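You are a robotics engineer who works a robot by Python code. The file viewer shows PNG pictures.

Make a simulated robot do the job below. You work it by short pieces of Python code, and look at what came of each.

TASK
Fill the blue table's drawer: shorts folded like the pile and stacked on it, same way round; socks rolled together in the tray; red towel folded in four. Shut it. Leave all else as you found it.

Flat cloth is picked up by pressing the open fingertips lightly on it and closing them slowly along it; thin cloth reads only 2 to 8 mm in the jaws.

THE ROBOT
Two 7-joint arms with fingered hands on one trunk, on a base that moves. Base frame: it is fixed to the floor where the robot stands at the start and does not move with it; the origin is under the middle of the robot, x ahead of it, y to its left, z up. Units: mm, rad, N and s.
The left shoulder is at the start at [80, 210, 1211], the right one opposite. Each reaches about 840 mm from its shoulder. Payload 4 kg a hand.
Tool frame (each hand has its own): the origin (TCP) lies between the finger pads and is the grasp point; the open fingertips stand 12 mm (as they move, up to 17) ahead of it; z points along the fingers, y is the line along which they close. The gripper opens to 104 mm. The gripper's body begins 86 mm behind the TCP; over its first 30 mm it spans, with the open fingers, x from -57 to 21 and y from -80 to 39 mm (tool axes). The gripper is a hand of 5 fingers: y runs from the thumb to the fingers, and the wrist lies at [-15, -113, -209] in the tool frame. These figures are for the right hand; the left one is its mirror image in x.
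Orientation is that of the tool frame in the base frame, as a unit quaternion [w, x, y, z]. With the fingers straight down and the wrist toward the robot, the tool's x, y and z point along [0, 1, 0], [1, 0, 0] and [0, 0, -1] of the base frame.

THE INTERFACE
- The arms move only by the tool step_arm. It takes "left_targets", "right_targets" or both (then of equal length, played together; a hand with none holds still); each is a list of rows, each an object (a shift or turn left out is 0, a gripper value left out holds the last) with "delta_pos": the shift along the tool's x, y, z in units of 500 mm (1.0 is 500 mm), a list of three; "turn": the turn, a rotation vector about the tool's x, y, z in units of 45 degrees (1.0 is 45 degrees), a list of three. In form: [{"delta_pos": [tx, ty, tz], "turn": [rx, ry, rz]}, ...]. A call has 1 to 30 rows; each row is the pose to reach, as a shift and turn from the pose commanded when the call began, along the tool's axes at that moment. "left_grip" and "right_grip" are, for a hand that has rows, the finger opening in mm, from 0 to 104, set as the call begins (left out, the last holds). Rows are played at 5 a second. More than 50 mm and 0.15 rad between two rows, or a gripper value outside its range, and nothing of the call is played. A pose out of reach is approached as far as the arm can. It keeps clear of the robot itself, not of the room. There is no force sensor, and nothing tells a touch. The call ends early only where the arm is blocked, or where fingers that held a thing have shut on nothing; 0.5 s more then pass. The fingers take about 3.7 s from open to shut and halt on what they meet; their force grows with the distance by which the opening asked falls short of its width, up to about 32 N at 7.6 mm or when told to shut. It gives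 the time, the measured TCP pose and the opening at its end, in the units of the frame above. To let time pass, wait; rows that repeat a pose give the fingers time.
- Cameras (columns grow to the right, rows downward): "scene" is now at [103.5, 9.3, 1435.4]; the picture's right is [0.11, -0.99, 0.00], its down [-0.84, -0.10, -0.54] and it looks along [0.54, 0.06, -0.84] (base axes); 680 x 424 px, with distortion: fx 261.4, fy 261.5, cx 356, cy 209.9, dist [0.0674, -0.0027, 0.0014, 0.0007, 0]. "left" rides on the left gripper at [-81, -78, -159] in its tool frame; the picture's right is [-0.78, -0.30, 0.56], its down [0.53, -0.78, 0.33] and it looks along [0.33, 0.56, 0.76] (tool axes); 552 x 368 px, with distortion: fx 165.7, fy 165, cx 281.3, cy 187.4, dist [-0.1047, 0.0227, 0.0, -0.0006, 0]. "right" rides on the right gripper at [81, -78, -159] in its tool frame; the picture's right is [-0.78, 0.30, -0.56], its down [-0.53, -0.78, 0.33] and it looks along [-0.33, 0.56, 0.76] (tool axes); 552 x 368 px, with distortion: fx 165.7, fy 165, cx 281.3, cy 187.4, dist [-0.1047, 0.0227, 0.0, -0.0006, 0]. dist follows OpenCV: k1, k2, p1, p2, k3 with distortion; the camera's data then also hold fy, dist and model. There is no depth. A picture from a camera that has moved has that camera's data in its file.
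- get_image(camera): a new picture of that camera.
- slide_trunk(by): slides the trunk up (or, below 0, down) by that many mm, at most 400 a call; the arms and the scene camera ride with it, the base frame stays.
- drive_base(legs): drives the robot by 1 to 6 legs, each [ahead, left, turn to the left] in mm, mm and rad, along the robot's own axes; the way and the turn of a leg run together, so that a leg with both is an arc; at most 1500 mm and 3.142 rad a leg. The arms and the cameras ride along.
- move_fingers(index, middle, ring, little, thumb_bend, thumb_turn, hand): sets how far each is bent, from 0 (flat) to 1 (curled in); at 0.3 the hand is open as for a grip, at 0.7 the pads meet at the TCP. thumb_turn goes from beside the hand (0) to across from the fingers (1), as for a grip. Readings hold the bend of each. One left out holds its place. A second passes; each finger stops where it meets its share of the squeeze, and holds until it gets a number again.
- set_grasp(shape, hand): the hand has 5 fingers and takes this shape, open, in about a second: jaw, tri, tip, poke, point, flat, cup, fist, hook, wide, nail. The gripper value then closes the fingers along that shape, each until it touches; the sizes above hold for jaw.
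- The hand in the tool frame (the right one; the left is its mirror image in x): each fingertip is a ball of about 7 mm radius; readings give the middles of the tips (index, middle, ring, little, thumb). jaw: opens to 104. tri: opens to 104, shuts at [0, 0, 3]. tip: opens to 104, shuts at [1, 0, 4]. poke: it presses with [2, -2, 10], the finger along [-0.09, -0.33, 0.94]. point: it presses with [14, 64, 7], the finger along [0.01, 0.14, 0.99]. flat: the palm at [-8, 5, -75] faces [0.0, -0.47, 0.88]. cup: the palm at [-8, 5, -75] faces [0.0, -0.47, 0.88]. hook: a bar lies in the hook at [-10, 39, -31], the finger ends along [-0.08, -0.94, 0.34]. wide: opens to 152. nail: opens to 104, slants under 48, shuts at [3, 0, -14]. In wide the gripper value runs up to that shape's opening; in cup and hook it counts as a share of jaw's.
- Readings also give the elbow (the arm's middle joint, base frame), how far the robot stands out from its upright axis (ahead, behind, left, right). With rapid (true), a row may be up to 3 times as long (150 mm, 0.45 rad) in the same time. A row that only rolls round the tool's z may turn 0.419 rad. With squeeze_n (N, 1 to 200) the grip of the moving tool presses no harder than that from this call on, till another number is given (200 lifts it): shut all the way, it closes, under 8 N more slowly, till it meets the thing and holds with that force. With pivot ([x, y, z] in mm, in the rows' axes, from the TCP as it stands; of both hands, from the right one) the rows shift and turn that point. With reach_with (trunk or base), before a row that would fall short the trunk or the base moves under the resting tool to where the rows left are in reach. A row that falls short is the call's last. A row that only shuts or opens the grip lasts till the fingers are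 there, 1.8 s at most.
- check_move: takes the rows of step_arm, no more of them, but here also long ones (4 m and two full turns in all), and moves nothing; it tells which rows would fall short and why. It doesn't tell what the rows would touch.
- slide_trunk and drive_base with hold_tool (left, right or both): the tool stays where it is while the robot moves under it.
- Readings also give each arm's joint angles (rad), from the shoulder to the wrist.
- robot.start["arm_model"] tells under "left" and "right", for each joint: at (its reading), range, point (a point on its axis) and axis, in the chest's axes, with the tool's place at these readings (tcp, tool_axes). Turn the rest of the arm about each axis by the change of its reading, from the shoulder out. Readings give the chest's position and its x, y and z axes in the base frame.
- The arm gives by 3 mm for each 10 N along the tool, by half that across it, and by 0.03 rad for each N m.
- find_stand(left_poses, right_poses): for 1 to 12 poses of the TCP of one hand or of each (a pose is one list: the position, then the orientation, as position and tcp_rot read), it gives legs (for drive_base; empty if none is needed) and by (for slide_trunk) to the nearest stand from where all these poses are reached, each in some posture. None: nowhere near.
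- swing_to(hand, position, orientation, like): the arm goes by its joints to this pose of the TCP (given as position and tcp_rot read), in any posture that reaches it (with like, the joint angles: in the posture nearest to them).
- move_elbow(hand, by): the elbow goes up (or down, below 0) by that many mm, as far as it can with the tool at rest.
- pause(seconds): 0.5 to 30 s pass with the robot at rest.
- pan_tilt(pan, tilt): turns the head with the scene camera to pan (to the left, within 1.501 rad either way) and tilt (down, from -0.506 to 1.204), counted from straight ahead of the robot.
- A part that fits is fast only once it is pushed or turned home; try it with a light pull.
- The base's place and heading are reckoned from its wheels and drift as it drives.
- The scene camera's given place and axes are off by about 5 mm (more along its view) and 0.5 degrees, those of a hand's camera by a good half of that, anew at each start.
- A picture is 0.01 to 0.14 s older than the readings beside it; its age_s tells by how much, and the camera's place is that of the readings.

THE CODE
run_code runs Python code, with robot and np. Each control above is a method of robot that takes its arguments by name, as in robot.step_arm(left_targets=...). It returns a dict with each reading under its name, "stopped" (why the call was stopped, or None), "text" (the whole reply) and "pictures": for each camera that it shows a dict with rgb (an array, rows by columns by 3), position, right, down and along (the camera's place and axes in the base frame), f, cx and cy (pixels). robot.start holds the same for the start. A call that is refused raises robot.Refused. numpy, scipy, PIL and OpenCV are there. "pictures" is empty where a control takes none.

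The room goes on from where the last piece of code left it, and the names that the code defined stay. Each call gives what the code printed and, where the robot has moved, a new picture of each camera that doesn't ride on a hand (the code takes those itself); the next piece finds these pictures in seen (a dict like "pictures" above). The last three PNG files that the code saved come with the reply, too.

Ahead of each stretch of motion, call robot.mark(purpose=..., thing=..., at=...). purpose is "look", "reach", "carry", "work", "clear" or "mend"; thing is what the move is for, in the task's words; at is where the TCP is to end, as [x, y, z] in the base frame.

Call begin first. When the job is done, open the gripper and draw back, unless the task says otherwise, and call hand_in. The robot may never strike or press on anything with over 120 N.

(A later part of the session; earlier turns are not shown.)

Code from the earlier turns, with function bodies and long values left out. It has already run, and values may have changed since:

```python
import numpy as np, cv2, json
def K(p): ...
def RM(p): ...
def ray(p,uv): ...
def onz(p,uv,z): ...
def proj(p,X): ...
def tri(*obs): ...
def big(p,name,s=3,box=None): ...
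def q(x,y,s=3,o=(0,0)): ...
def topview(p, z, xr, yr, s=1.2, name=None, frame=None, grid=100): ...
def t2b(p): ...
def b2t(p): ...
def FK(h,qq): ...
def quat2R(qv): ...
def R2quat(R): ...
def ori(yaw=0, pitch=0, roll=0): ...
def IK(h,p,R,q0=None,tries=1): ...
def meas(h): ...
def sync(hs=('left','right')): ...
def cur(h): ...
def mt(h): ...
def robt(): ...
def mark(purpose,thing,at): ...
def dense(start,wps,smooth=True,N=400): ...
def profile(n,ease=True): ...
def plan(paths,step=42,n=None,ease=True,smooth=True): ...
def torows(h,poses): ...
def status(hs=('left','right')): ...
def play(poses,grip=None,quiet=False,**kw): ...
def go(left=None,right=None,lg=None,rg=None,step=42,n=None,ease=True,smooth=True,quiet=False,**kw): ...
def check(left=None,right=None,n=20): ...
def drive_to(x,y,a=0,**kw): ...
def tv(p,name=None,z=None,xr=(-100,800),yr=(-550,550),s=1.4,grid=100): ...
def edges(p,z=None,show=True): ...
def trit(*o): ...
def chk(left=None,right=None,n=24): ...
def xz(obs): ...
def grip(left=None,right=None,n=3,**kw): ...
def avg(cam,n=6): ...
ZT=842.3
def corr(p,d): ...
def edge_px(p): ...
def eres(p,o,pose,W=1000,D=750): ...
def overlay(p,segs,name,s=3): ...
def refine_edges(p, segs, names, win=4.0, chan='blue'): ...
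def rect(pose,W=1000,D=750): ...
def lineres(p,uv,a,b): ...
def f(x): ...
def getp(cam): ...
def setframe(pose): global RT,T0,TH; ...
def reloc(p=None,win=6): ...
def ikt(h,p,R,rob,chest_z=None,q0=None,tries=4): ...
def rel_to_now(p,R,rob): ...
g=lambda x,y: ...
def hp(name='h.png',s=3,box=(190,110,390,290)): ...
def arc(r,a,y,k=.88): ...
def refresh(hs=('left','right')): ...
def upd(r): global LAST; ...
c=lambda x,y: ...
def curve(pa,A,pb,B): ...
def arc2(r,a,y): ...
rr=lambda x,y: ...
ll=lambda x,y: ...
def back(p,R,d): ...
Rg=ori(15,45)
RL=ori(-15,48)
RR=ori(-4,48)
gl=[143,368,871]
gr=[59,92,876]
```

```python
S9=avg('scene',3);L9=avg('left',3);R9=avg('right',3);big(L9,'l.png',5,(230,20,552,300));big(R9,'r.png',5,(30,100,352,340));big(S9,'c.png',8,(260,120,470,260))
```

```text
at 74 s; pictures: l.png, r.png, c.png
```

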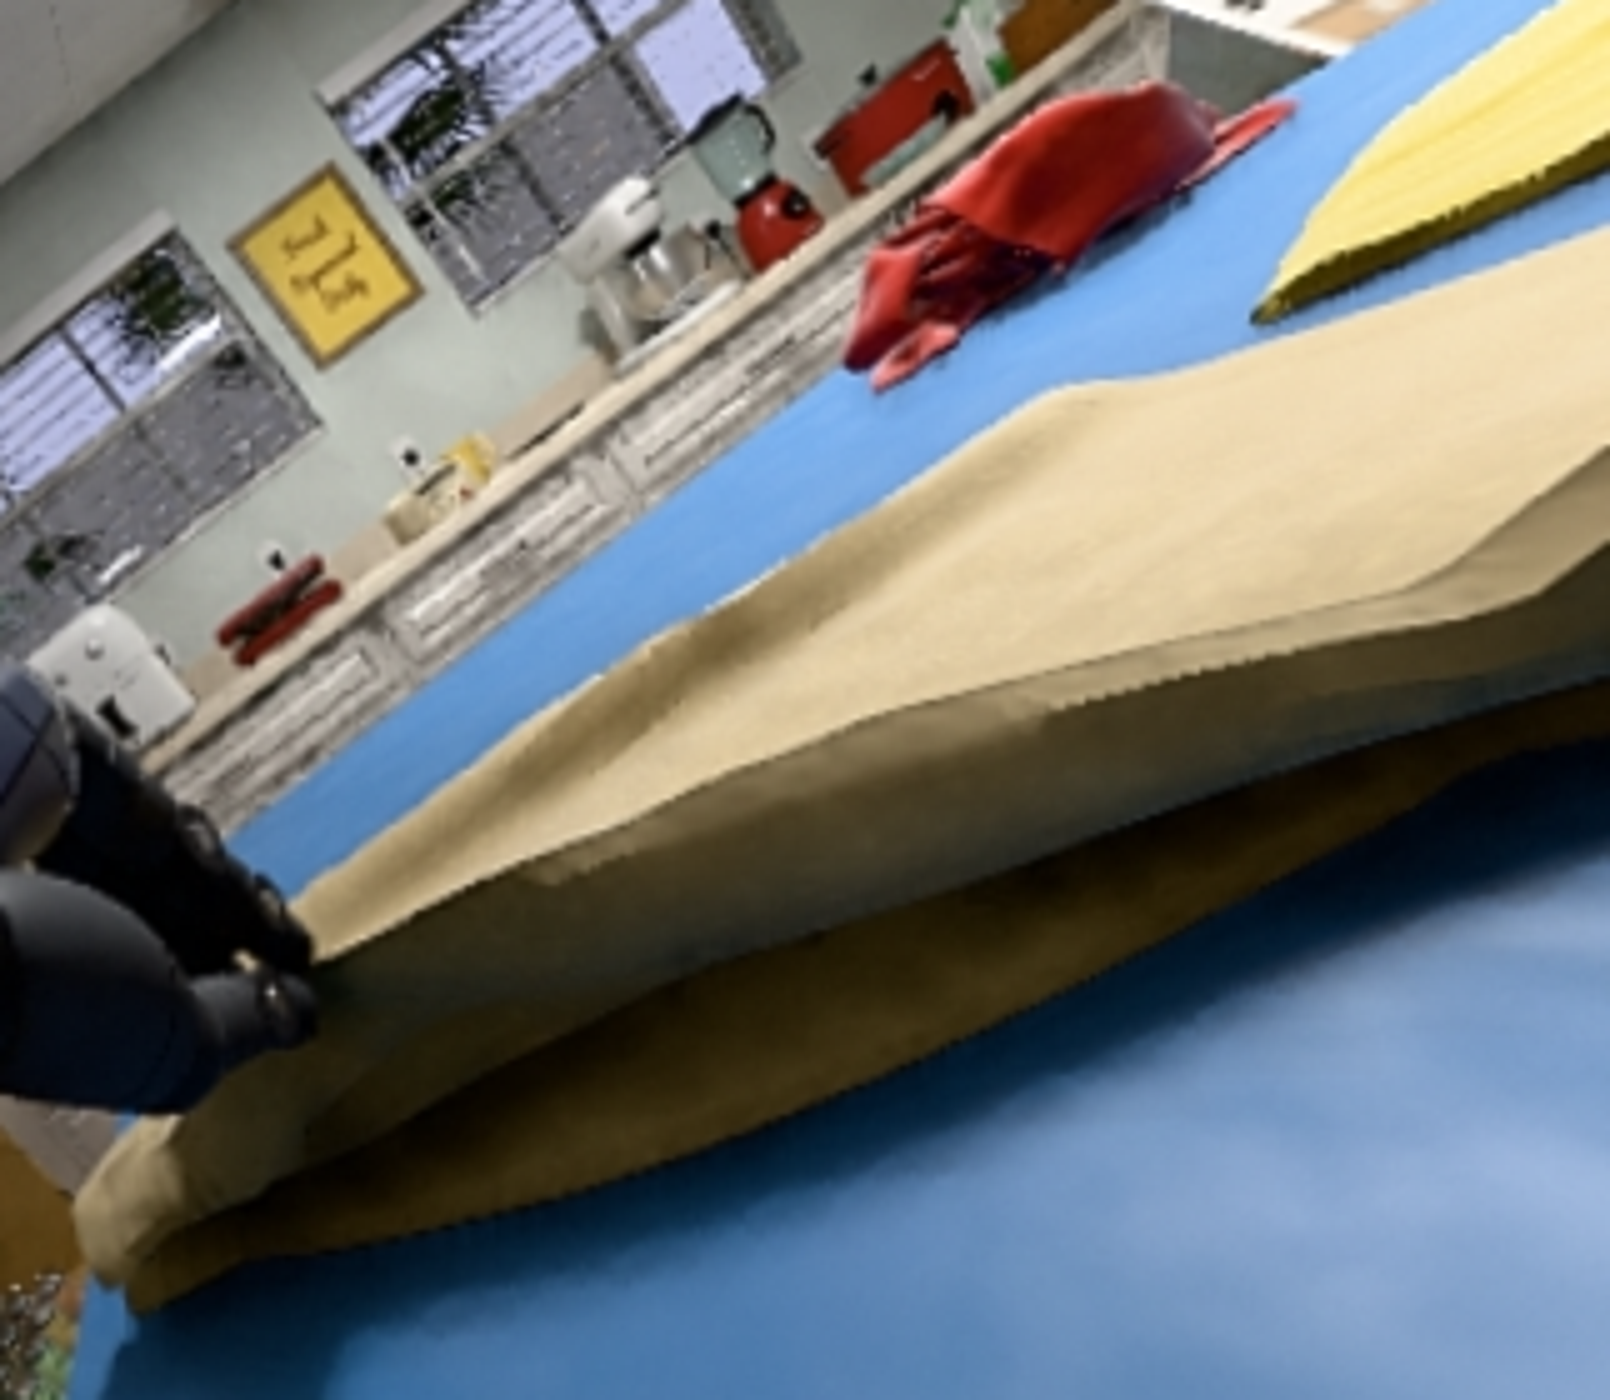

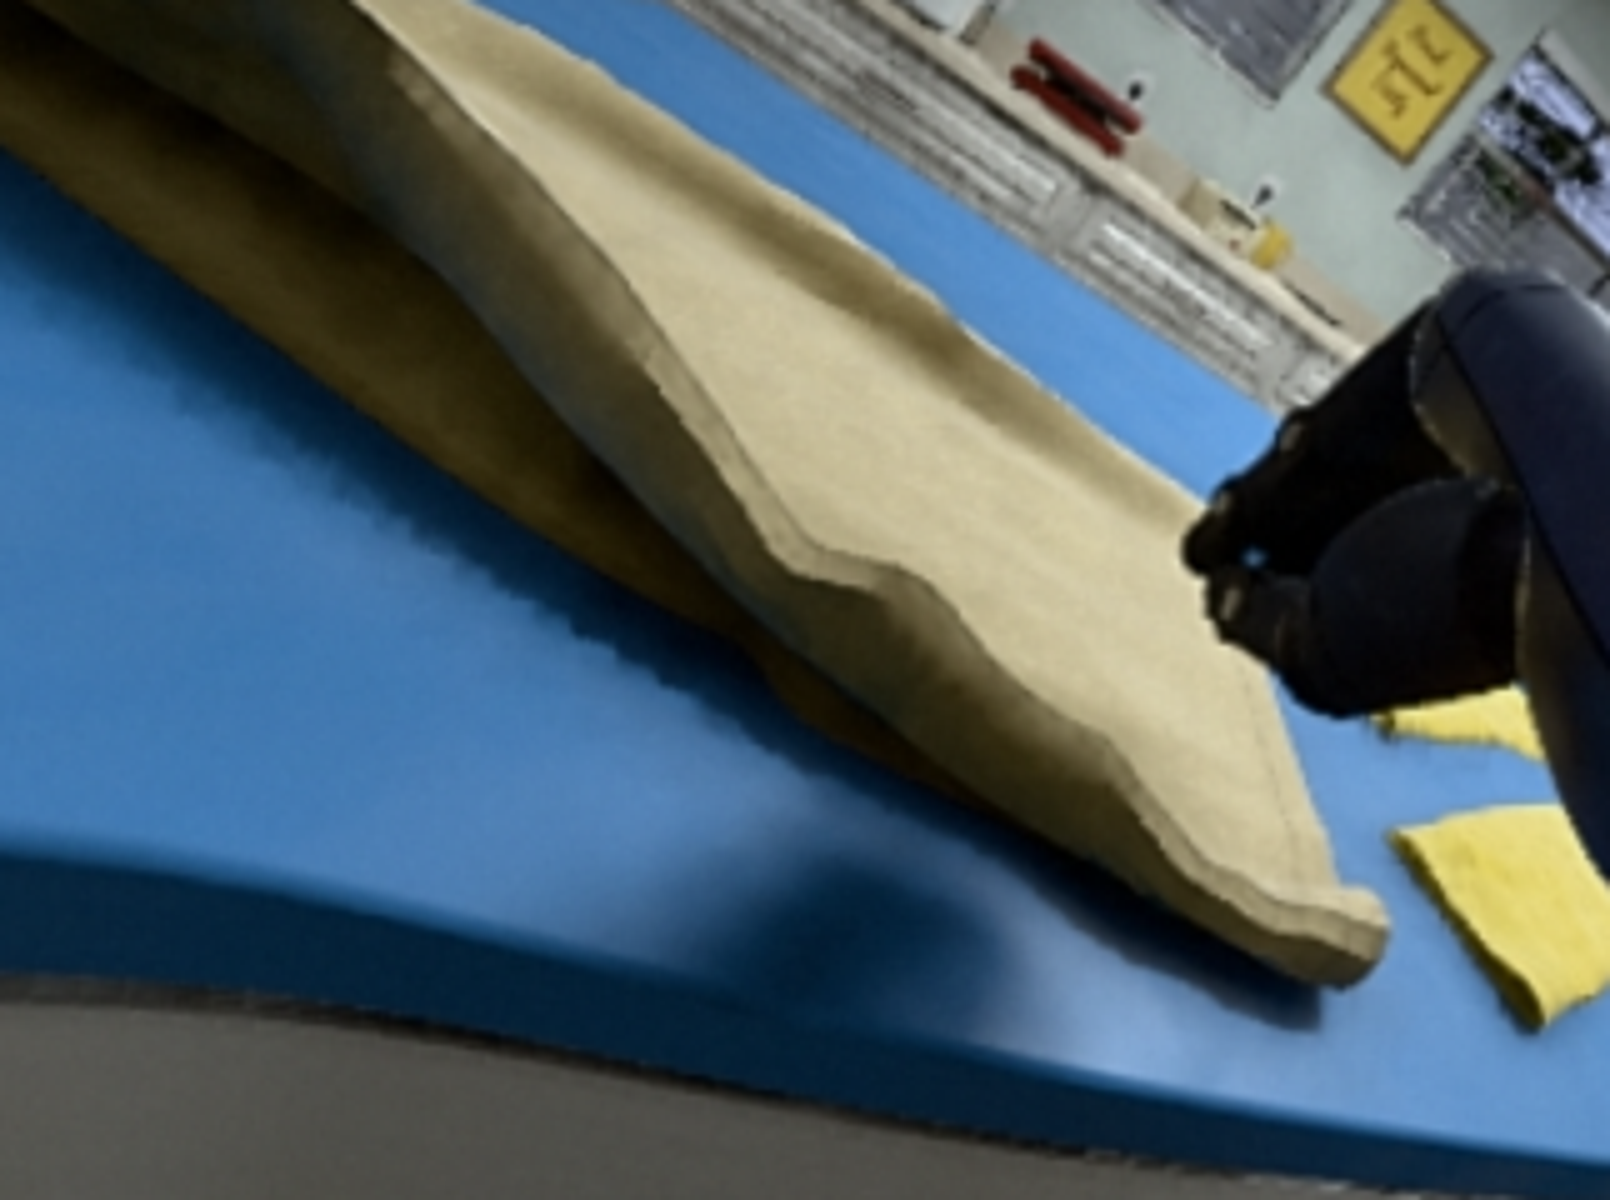

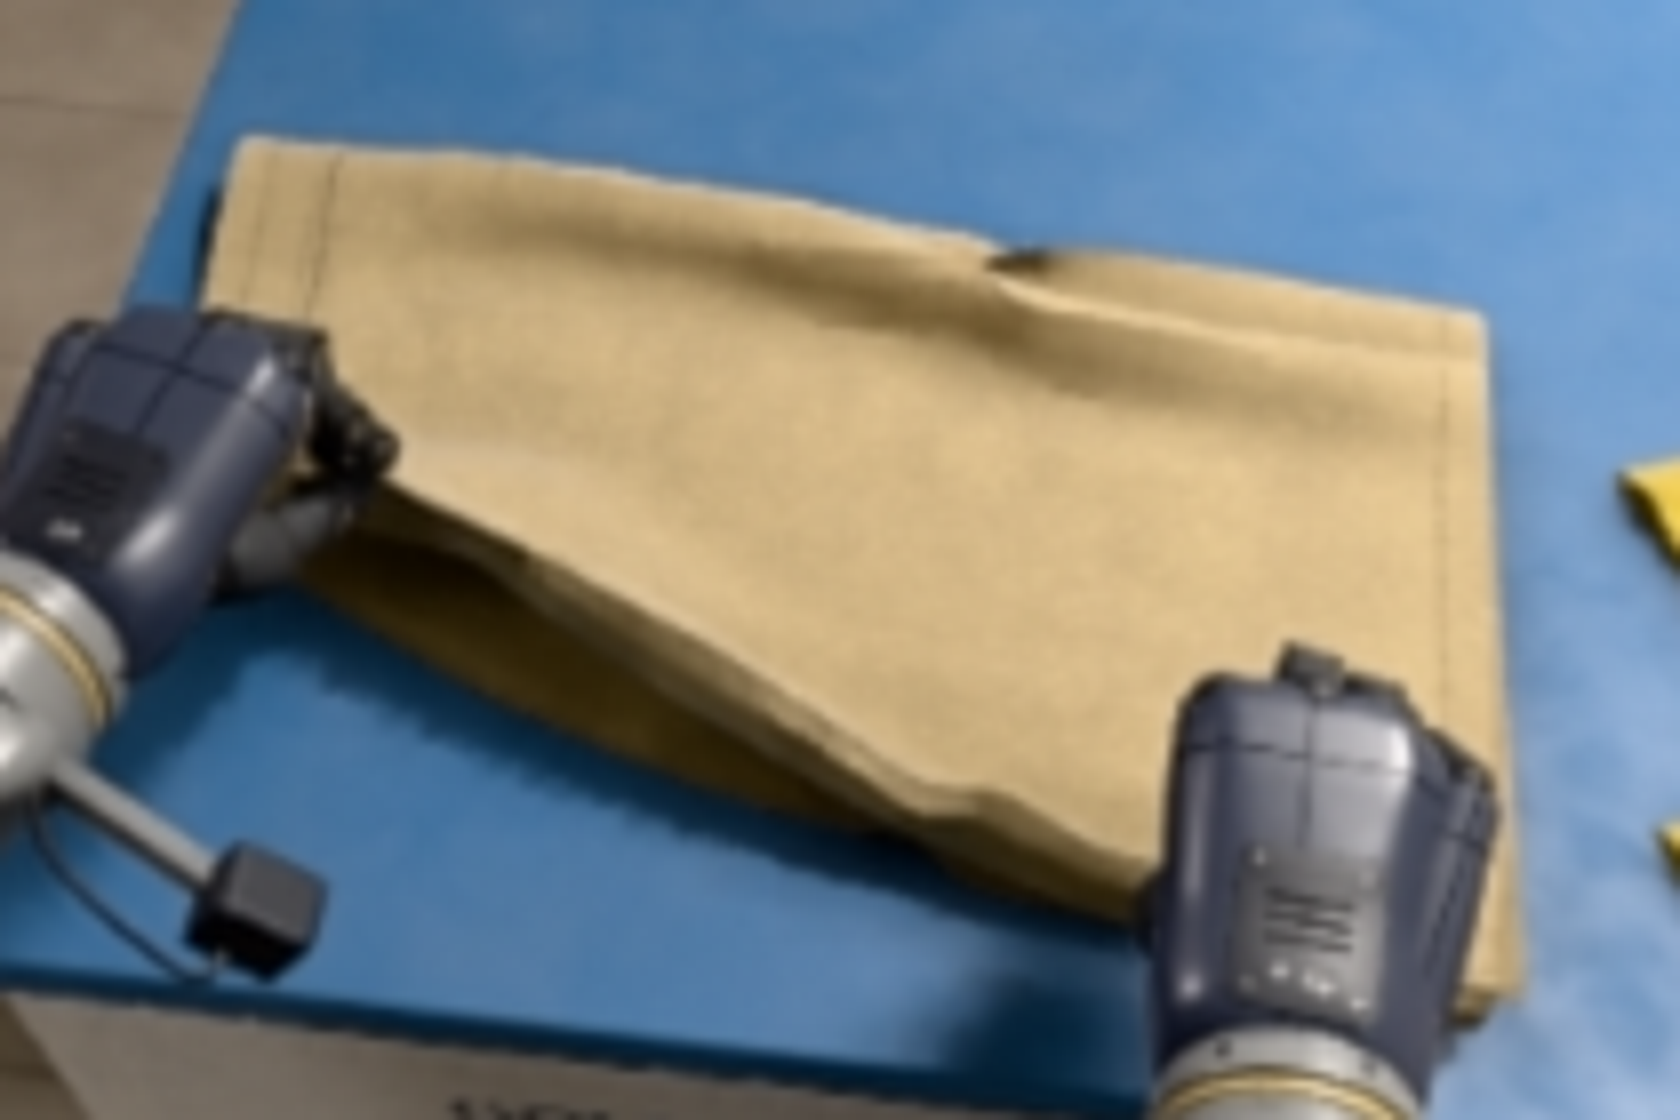

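```python
go(left=[(arc2(222,140,368),ori(-12,30))],right=[([35,105,925],ori(-4,50))],rg=40,step=28)
S9=avg('scene',3);L9=avg('left',3);R9=avg('right',3);big(R9,'r.png',5,(30,60,352,320));big(S9,'c.png',8,(260,120,470,260))
```

```text
left at [195.7 368.3 994. ] err [ 0.8  0.3 -0.7] ang 0.3 open 0.0 elbow [-230.  495.  937.] q [ 56.  26. -58. 113.  23. -57.   3.]
right at [ 34.5 106.3 925.1] err [-0.5  1.3  0.1] ang 0.3 open 39.5 elbow [-136. -185.  995.] q [  42.   41. -139.  115.  -59. -105.   99.]
at 76 s; pictures: scene, r.png, c.png
```

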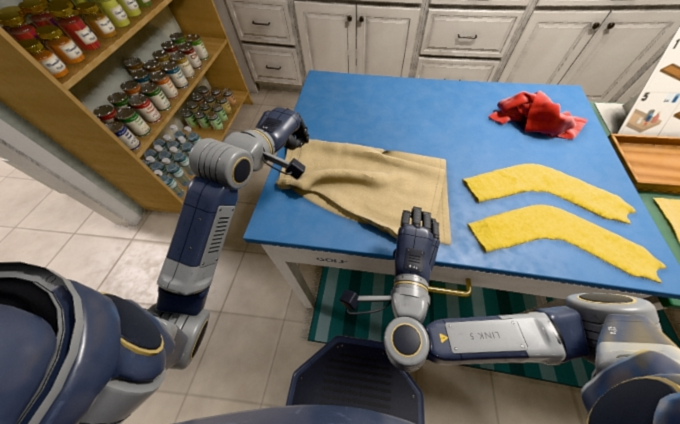

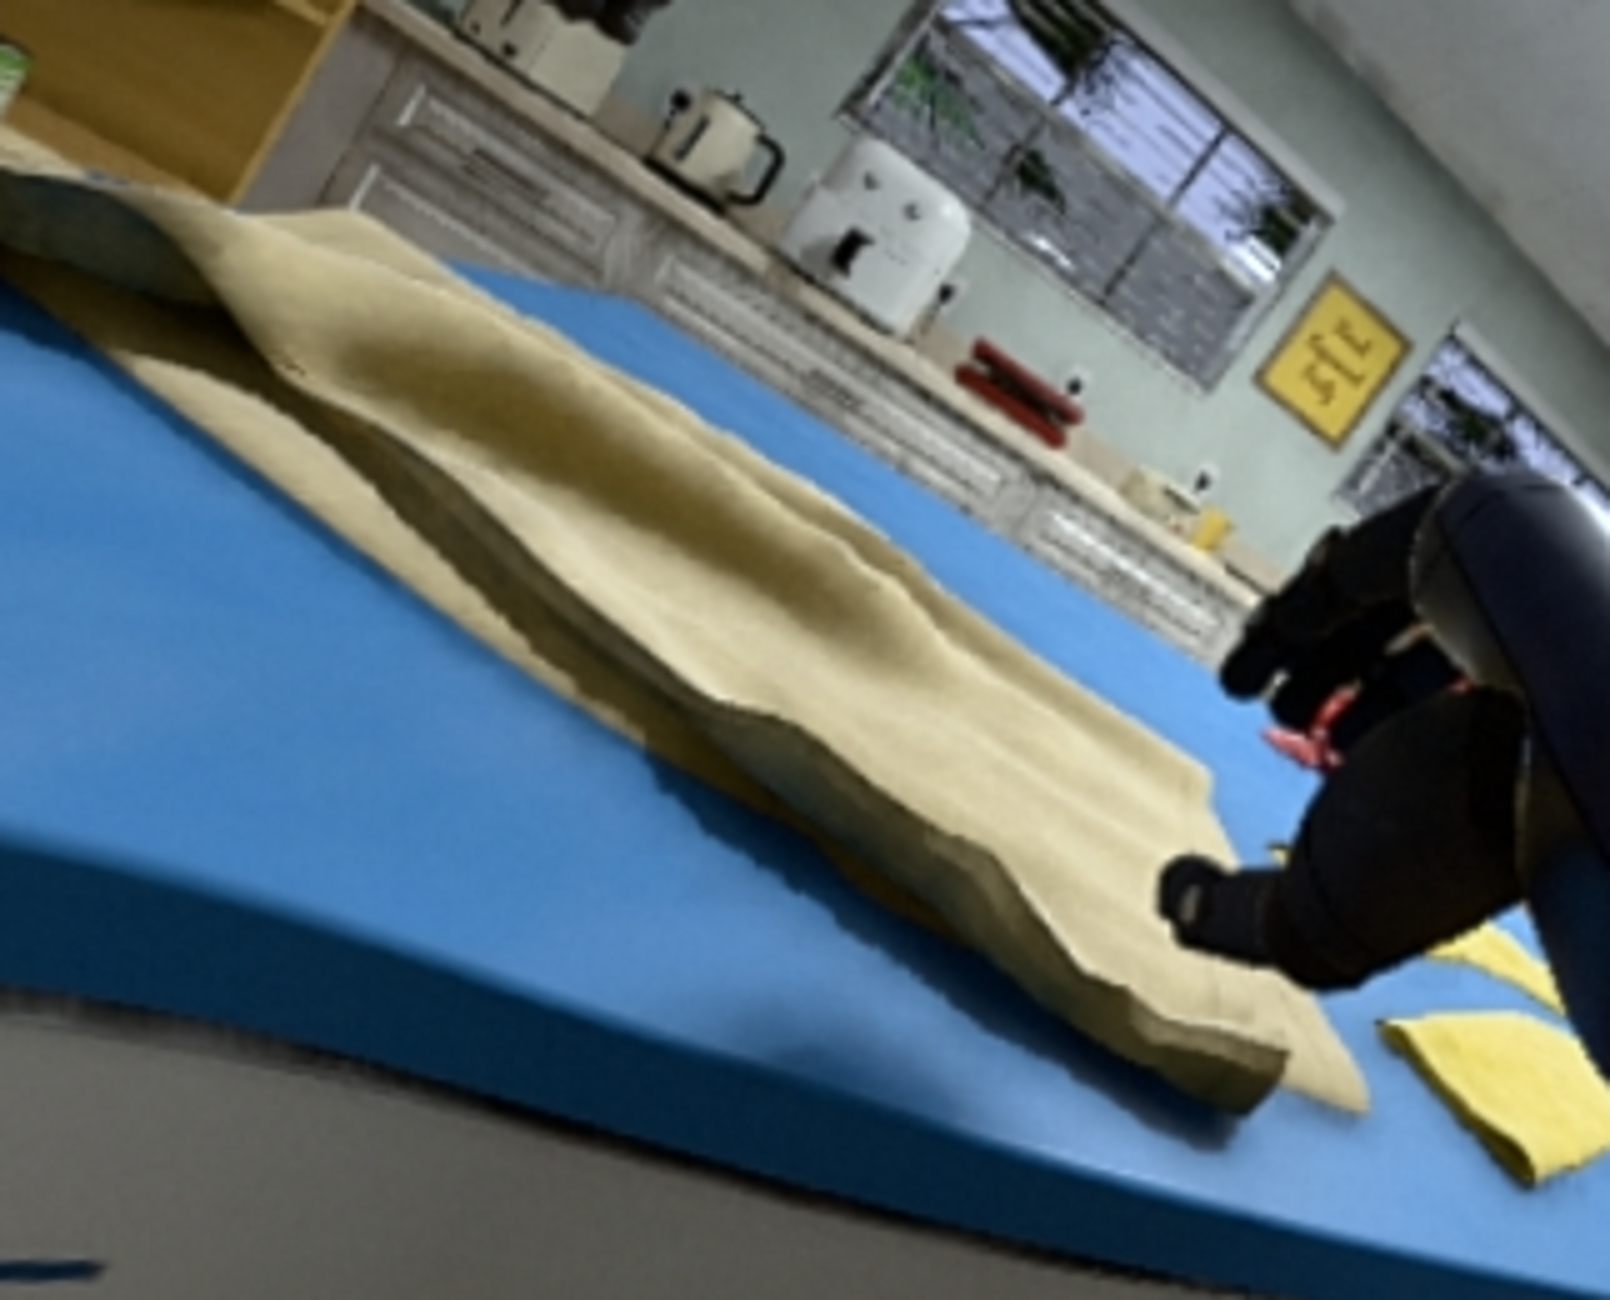

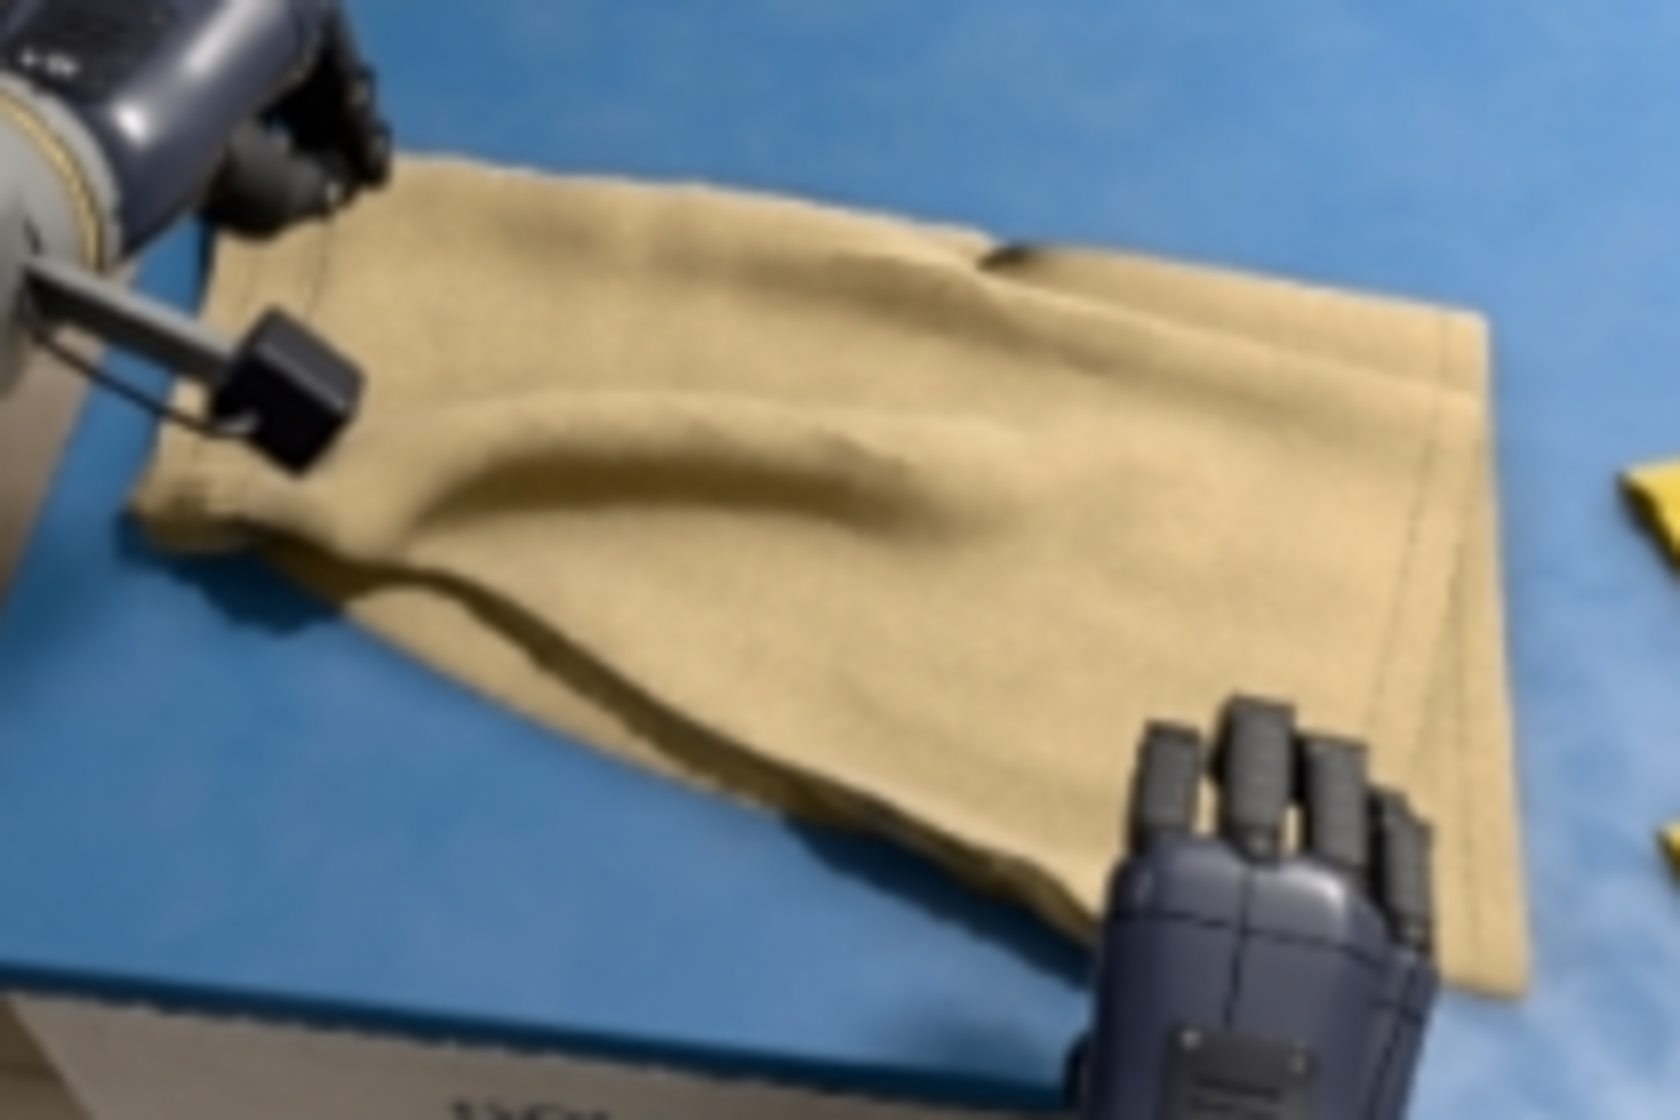

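```python
rr=lambda x,y:q(x,y,5,(30,60))
big(L9,'l.png',5,(230,120,552,340))
A=[c(*u) for u in [(240,520),(350,565),(450,578),(560,650),(700,740),(870,800),(1030,865),(1090,910)]]
curve(S9,A,R9,[rr(*u) for u in [(0,172),(100,188),(180,245),(280,370),(380,430),(550,570),(720,703),(790,725),(900,805),(990,850),(1085,975),(1180,1020),(1288,1052)]])
for z in (860,868,876): print(z,b2t(onz(R9,rr(1288,1052),z)),b2t(onz(R9,rr(1085,975),z)),b2t(onz(R9,rr(990,850),z)))
print(b2t(onz(R9,rr(1235,1148),ZT)),b2t(onz(R9,rr(1368,1112),844)))
tv(S9,'t.png',z=858,xr=(-50,420),yr=(-100,520),s=2,grid=50)
```

```text
[157.1 415.7 871.6] 0.1
[142.2 373.6 873.6] 0.1
[153.1 344.5 856.5] 0.2
[125.5 300.5 861.3] 0.0
[ 94.2 249.  865.2] 0.4
[ 77.6 192.2 867.9] 0.3
[ 59.5 140.8 870.5] 0.1
[ 49.7 121.7 864.8] 0.4
860 [ 40.8  36.8 860. ] [ 39.8 106.3 860. ] [ 80.2 133.  860. ]
868 [ 27.8  48.9 868. ] [ 26.8 113.2 868. ] [ 64.3 137.9 868. ]
876 [ 14.7  61.  876. ] [ 13.9 120.2 876. ] [ 48.3 142.9 876. ]
[ 17.8  51.6 842.3] [ 49.8 -15.6 844. ]
at 76 s; pictures: l.png, t.png
```

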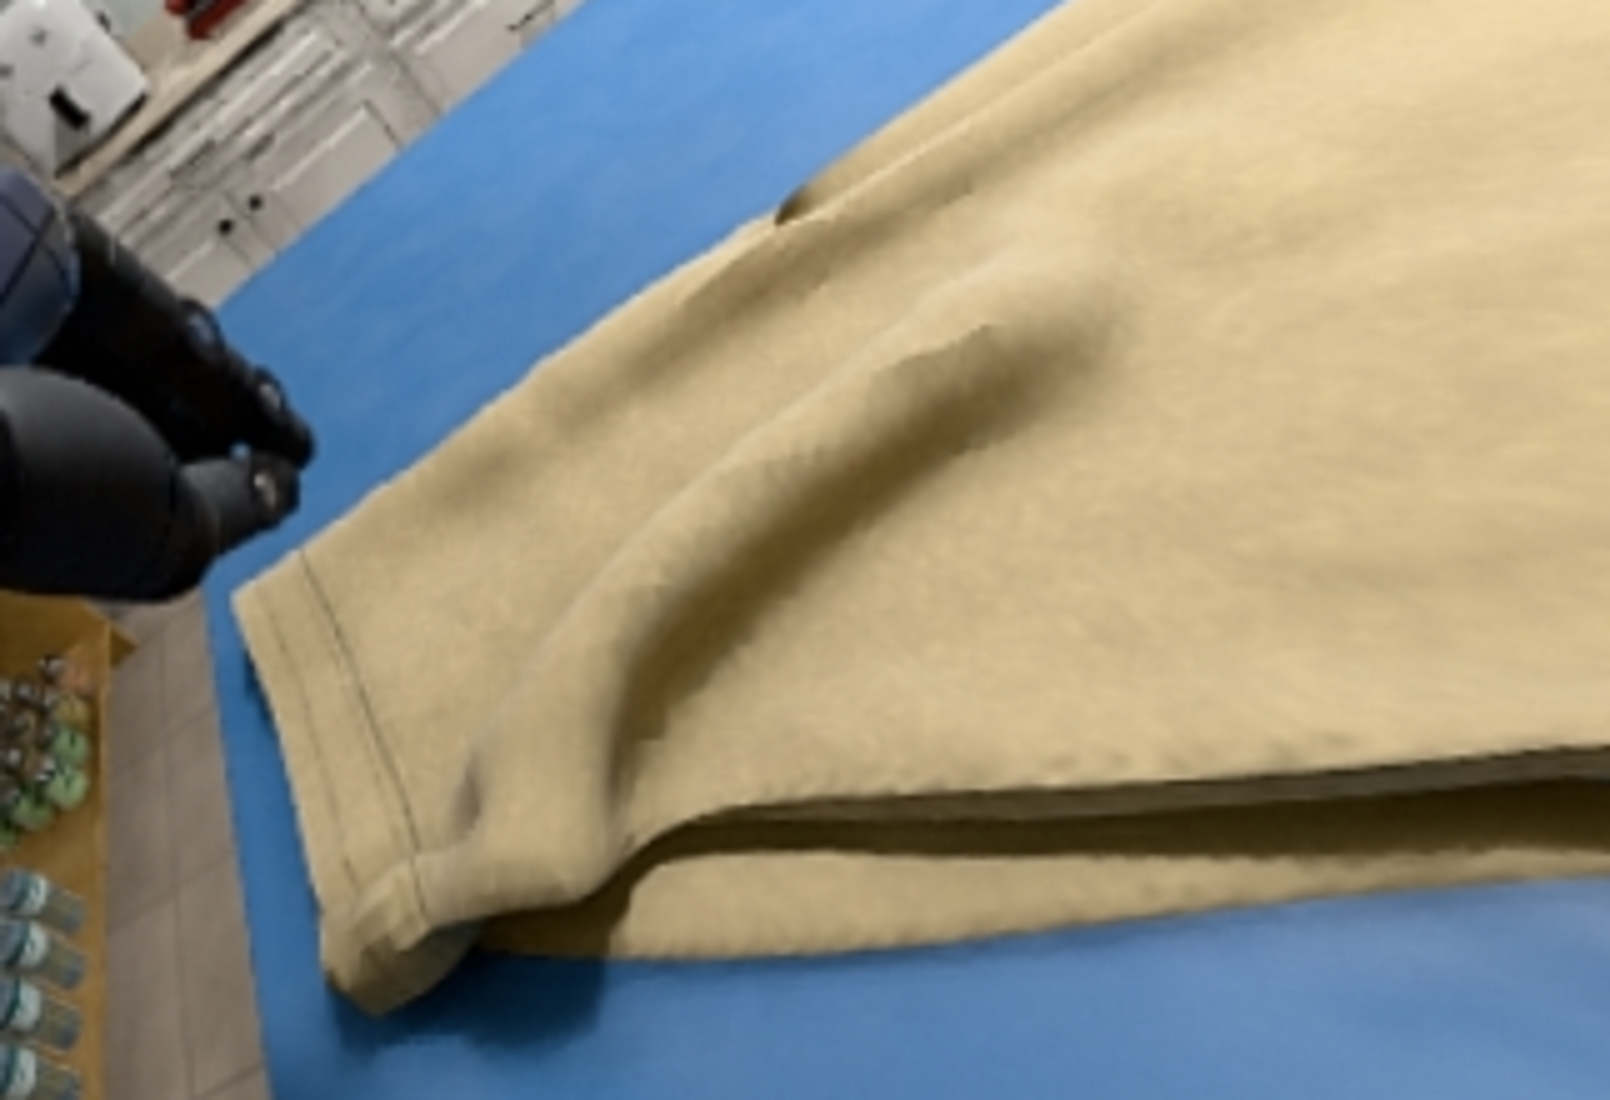

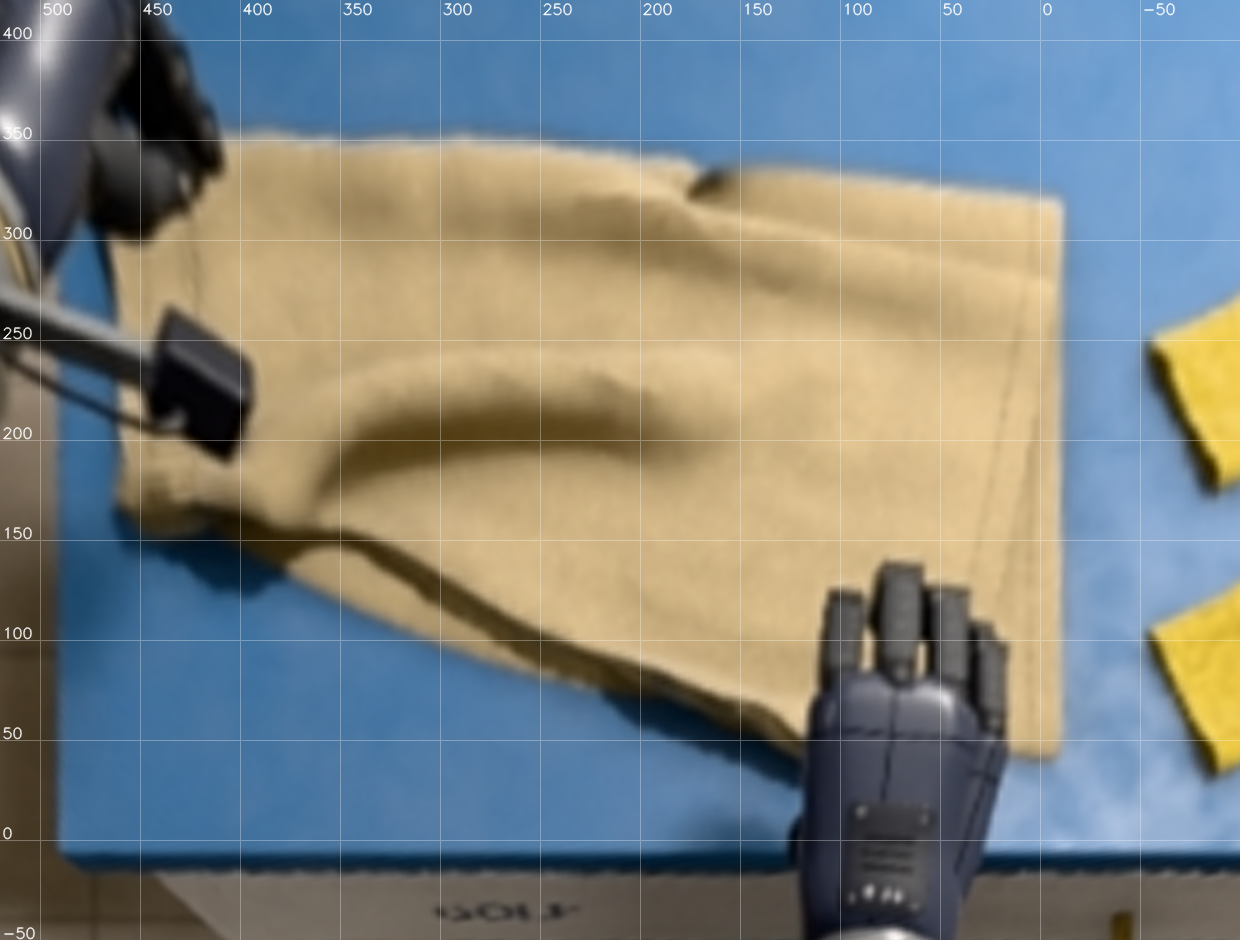

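```python
RL=ori(-8,60);RR=ori(3,58);gl=[182,395,882];gr=[55,92,872]
pl_=[([130,400,915],ori(-9,55)),([128,402,883],RL),(gl,RL)];pr_=[([8,95,895],ori(0,56)),([8,90,873],RR),(gr,RR)]
chk(left=pl_,right=pr_)
```

```text
right hand would fall short: row 7, 8, 9, 10, 11, 12, 13, 14, 15, 16, 17, 18, 19, 20, 21, 22, 23, 24 (row 7: joint 3, 6 at its end (1 is at the shoulder); short by 5.0 mm and 0.017 rad; another posture of the arm reaches the last pose; with reach_with the robo [array([152.3, 387.8, 967.8]), array([ 10.3,  97.5, 903.8])]
at 76 s; pictures: scene
```

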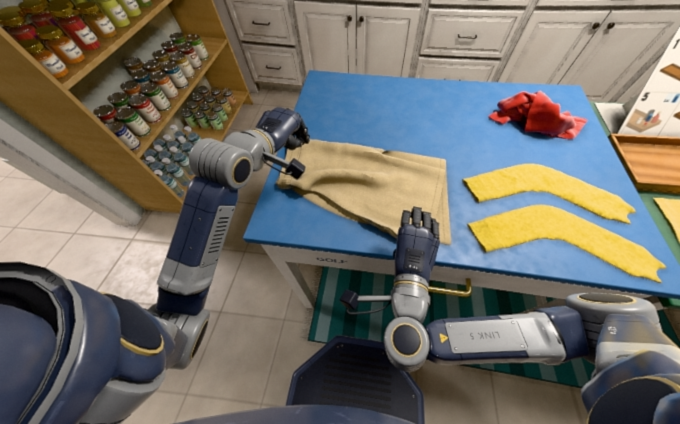

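```python
mark('mend','shorts',gr)
r=drive_to(-505,170,0,hold_tool='both');reloc(win=8);status()
chk(left=pl_,right=pr_)
```

```text
stopped None robot [-503.004, 171.277, -0.002]
reloc [-3.016, -0.4006, 0.0002] {'front': 64, 'right': 74, 'back': 74, 'left': 42} res 0.12
robot [-499.949, 171.793, -0.002]
left at [198.6 366.9 994.4] err [0. 0. 0.] ang 0.0 open 0.0 elbow [-258.  520. 1000.] q [ 37.  48. -51.  81.  30. -44.   8.]
right at [ 37.5 105.4 925.2] err [0. 0. 0.] ang 0.0 open 40.2 elbow [-250. -187. 1012.] q [  36.   47. -114.  100.  -46.  -81.  100.]
every row is in reach
at 79 s; pictures: scene
```

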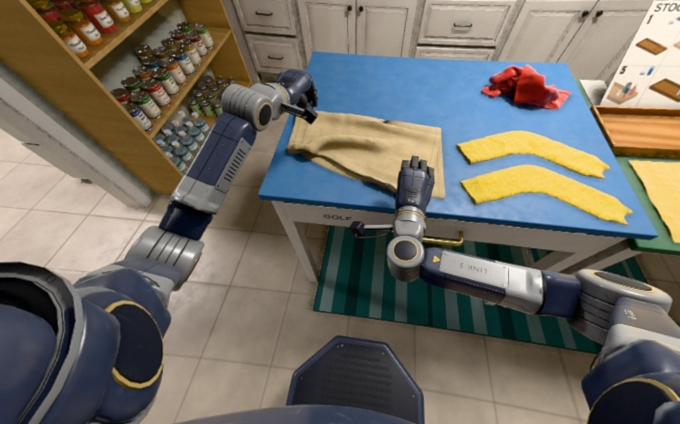

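```python
go(left=pl_[:2]+[([148,399,882],RL)],right=pr_[:2]+[([28,91,872],RR)],lg=34,rg=34,step=34)
hp(s=5,box=(210,130,370,280))
```

```text
left at [147.7 398.2 881.7] err [-0.3 -0.8 -0.3] ang 0.0 open 34.2 elbow [-371.  526.  953.] q [ 64.  31. -88.  70.  46.  23. -14.]
right at [ 27.7  90.8 872.6] err [-0.3 -0.2  0.6] ang 0.3 open 34.0 elbow [-261. -204. 1016.] q [  42.   47. -129.   89.  -63.  -78.  121.]
at 82 s; pictures: scene, h.png
```

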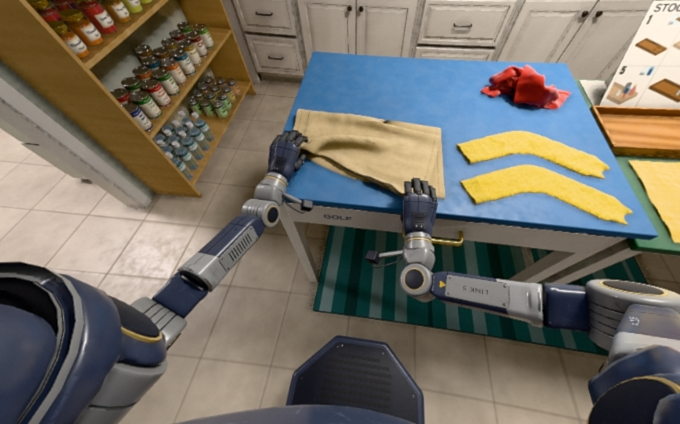

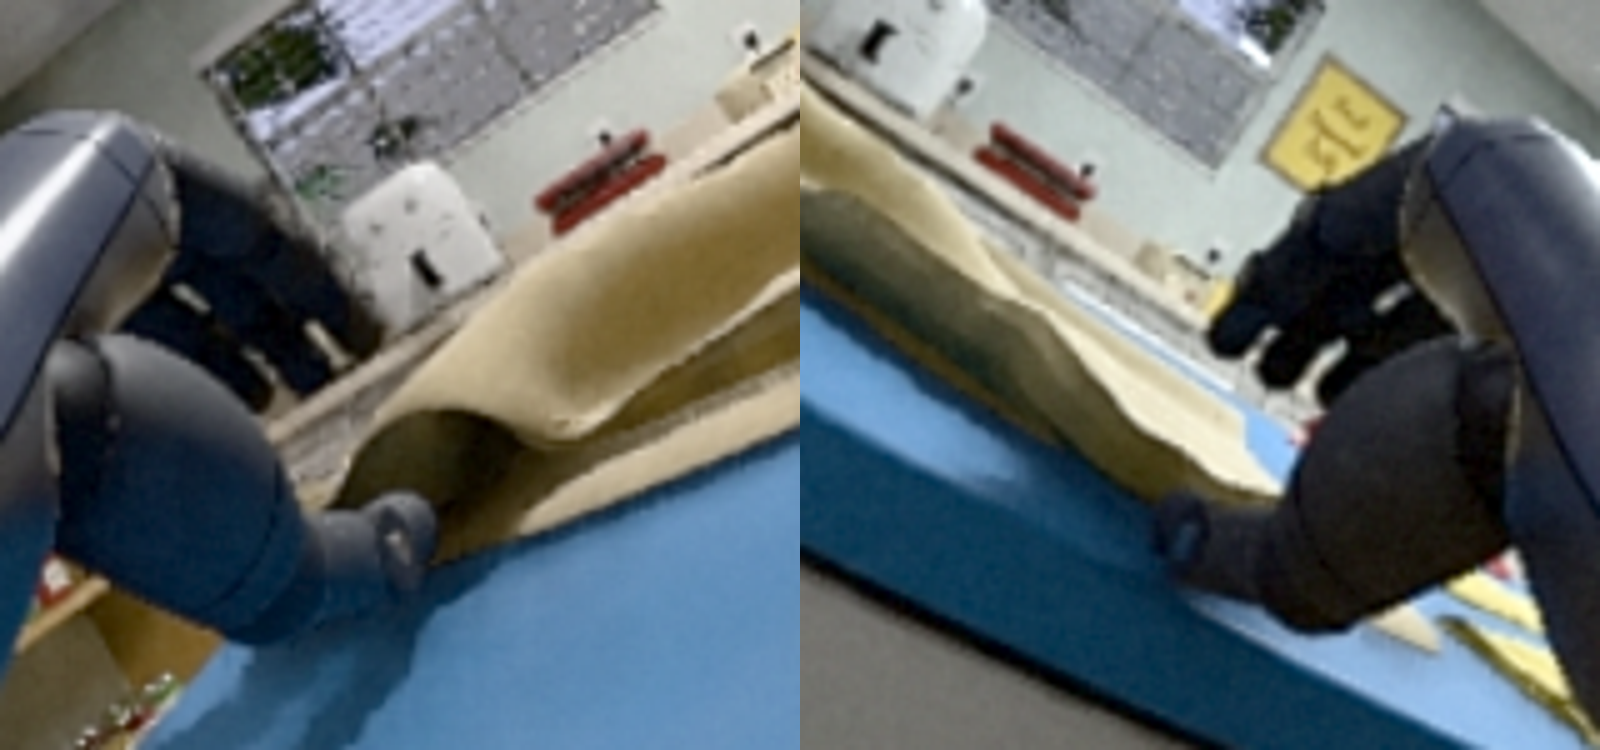

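```python
go(left=[([188,393,881],None)],right=[([61,92,871],None)],step=12)
hp('h0.png',s=5,box=(210,130,370,280))
go(left=[([188,393,880],None)],right=[([62,92,869],None)],lg=0,rg=0,n=8,ease=False)
hp(s=5,box=(210,130,370,280))
```

```text
left at [187.7 391.6 881.2] err [-0.3 -1.4  0.2] ang 0.0 open 34.2 elbow [-328.  521.  961.] q [ 50.  34. -78.  61.  50.  25. -14.]
right at [ 60.8  92.1 871.4] err [-0.2  0.1  0.4] ang 0.3 open 34.0 elbow [-247. -196. 1021.] q [  38.   48. -125.   84.  -60.  -75.  122.]
left at [187.8 391.8 880.6] err [-0.2 -1.2  0.6] ang 0.1 open 0.0 elbow [-327.  521.  961.] q [ 50.  34. -79.  61.  50.  25. -14.]
right at [ 61.5  91.8 869.5] err [-0.5 -0.2  0.5] ang 0.3 open 0.0 elbow [-247. -195. 1020.] q [  38.   48. -125.   84.  -61.  -74.  123.]
at 87 s; pictures: scene, h0.png, h.png
```

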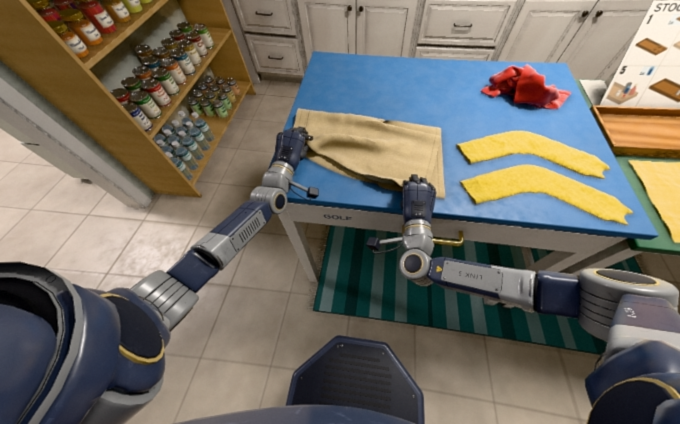

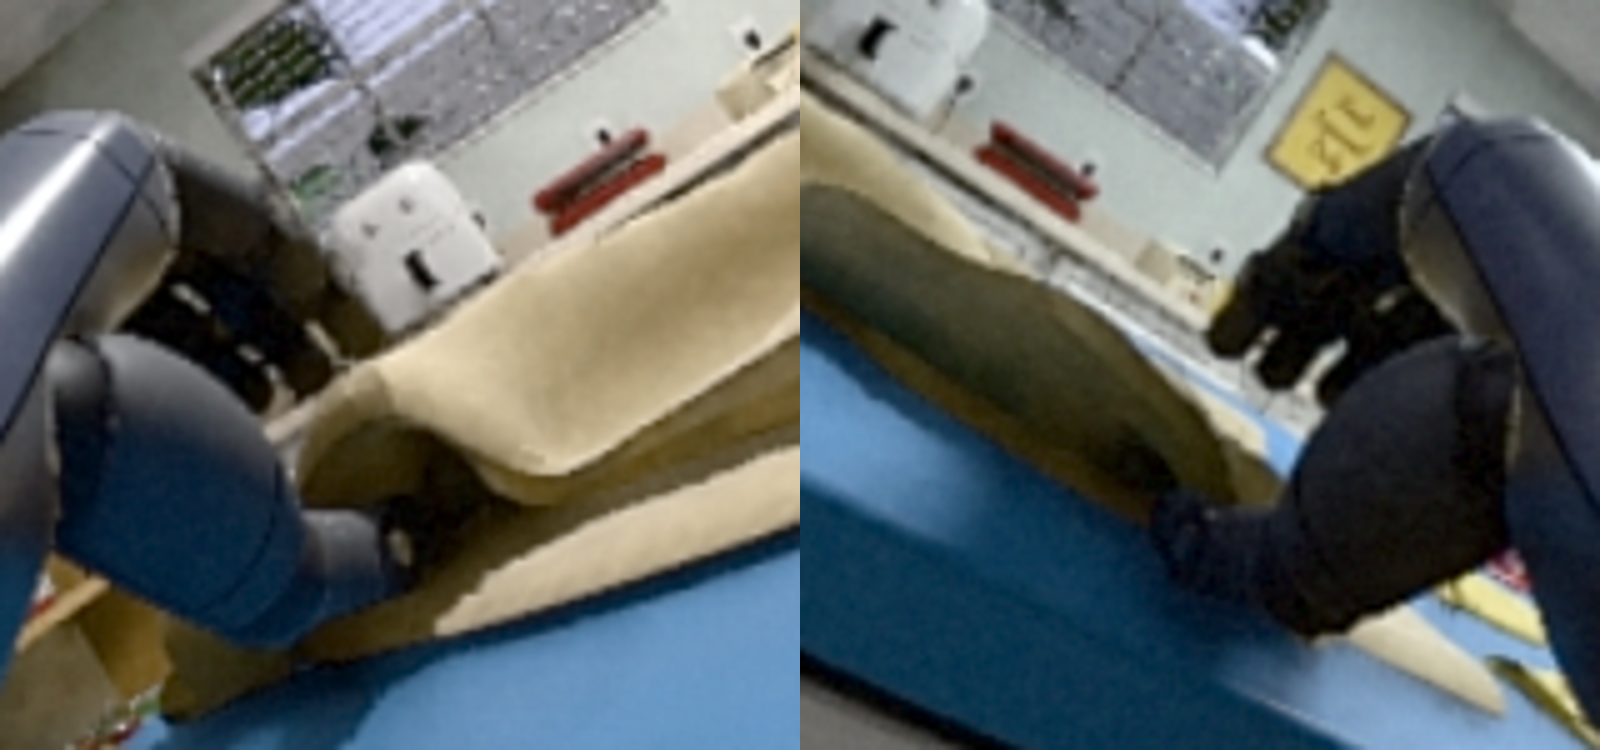

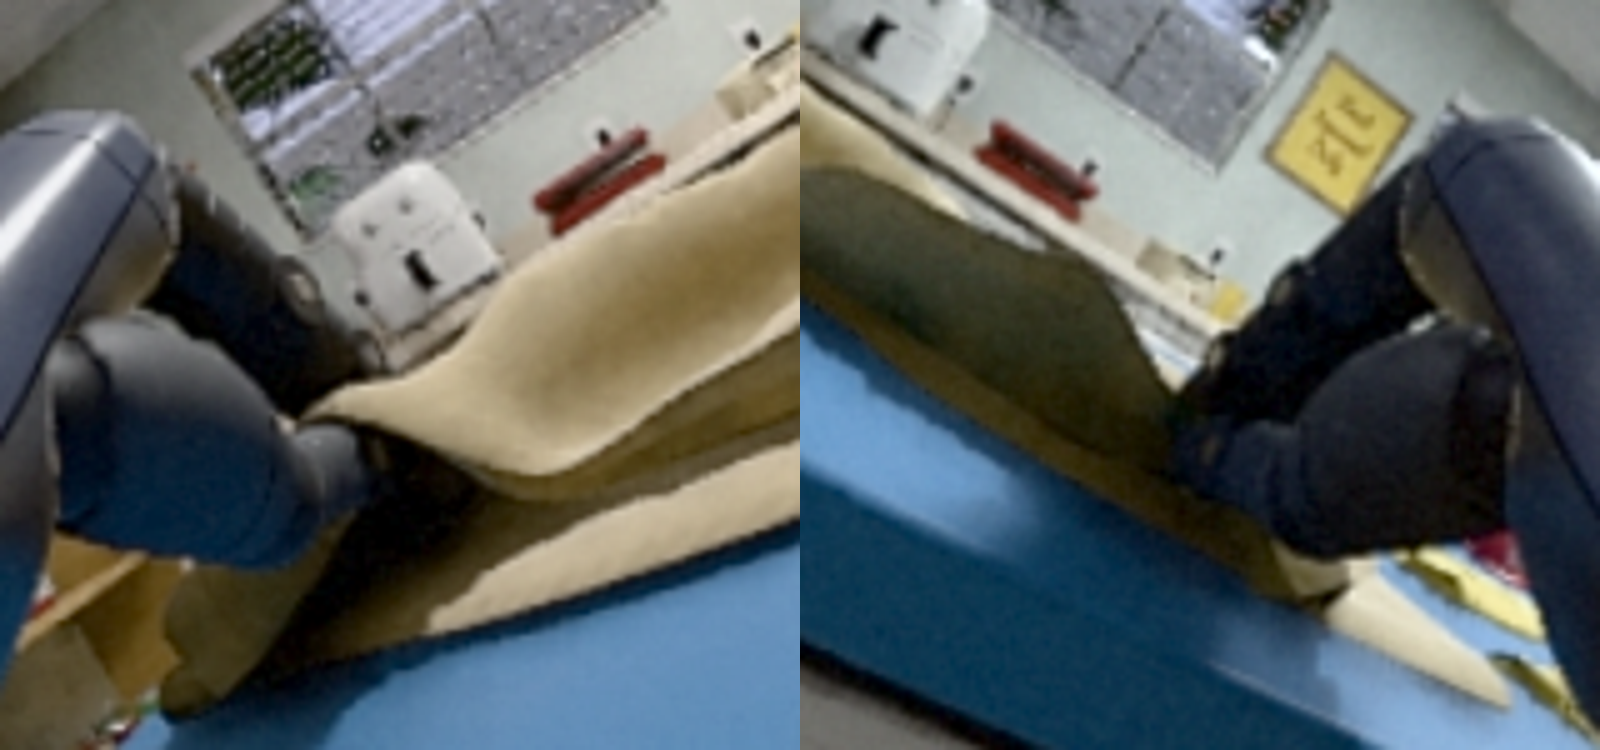

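```python
go(left=[([192,393,915],ori(-6,52))],right=[([68,75,915],ori(2,50))],step=16)
hp(s=5,box=(210,130,370,280))
```

```text
left at [192.2 391.5 915. ] err [ 0.2 -1.5  0. ] ang 0.3 open 0.0 elbow [-341.  463.  934.] q [ 39.  25. -47.  73.  53.  -1. -35.]
right at [ 68.   75.  915.2] err [ 0.  -0.   0.2] ang 0.4 open 0.0 elbow [-246. -225. 1051.] q [  43.   56. -120.   97.  -45.  -69.  110.]
at 88 s; pictures: scene, h.png
```

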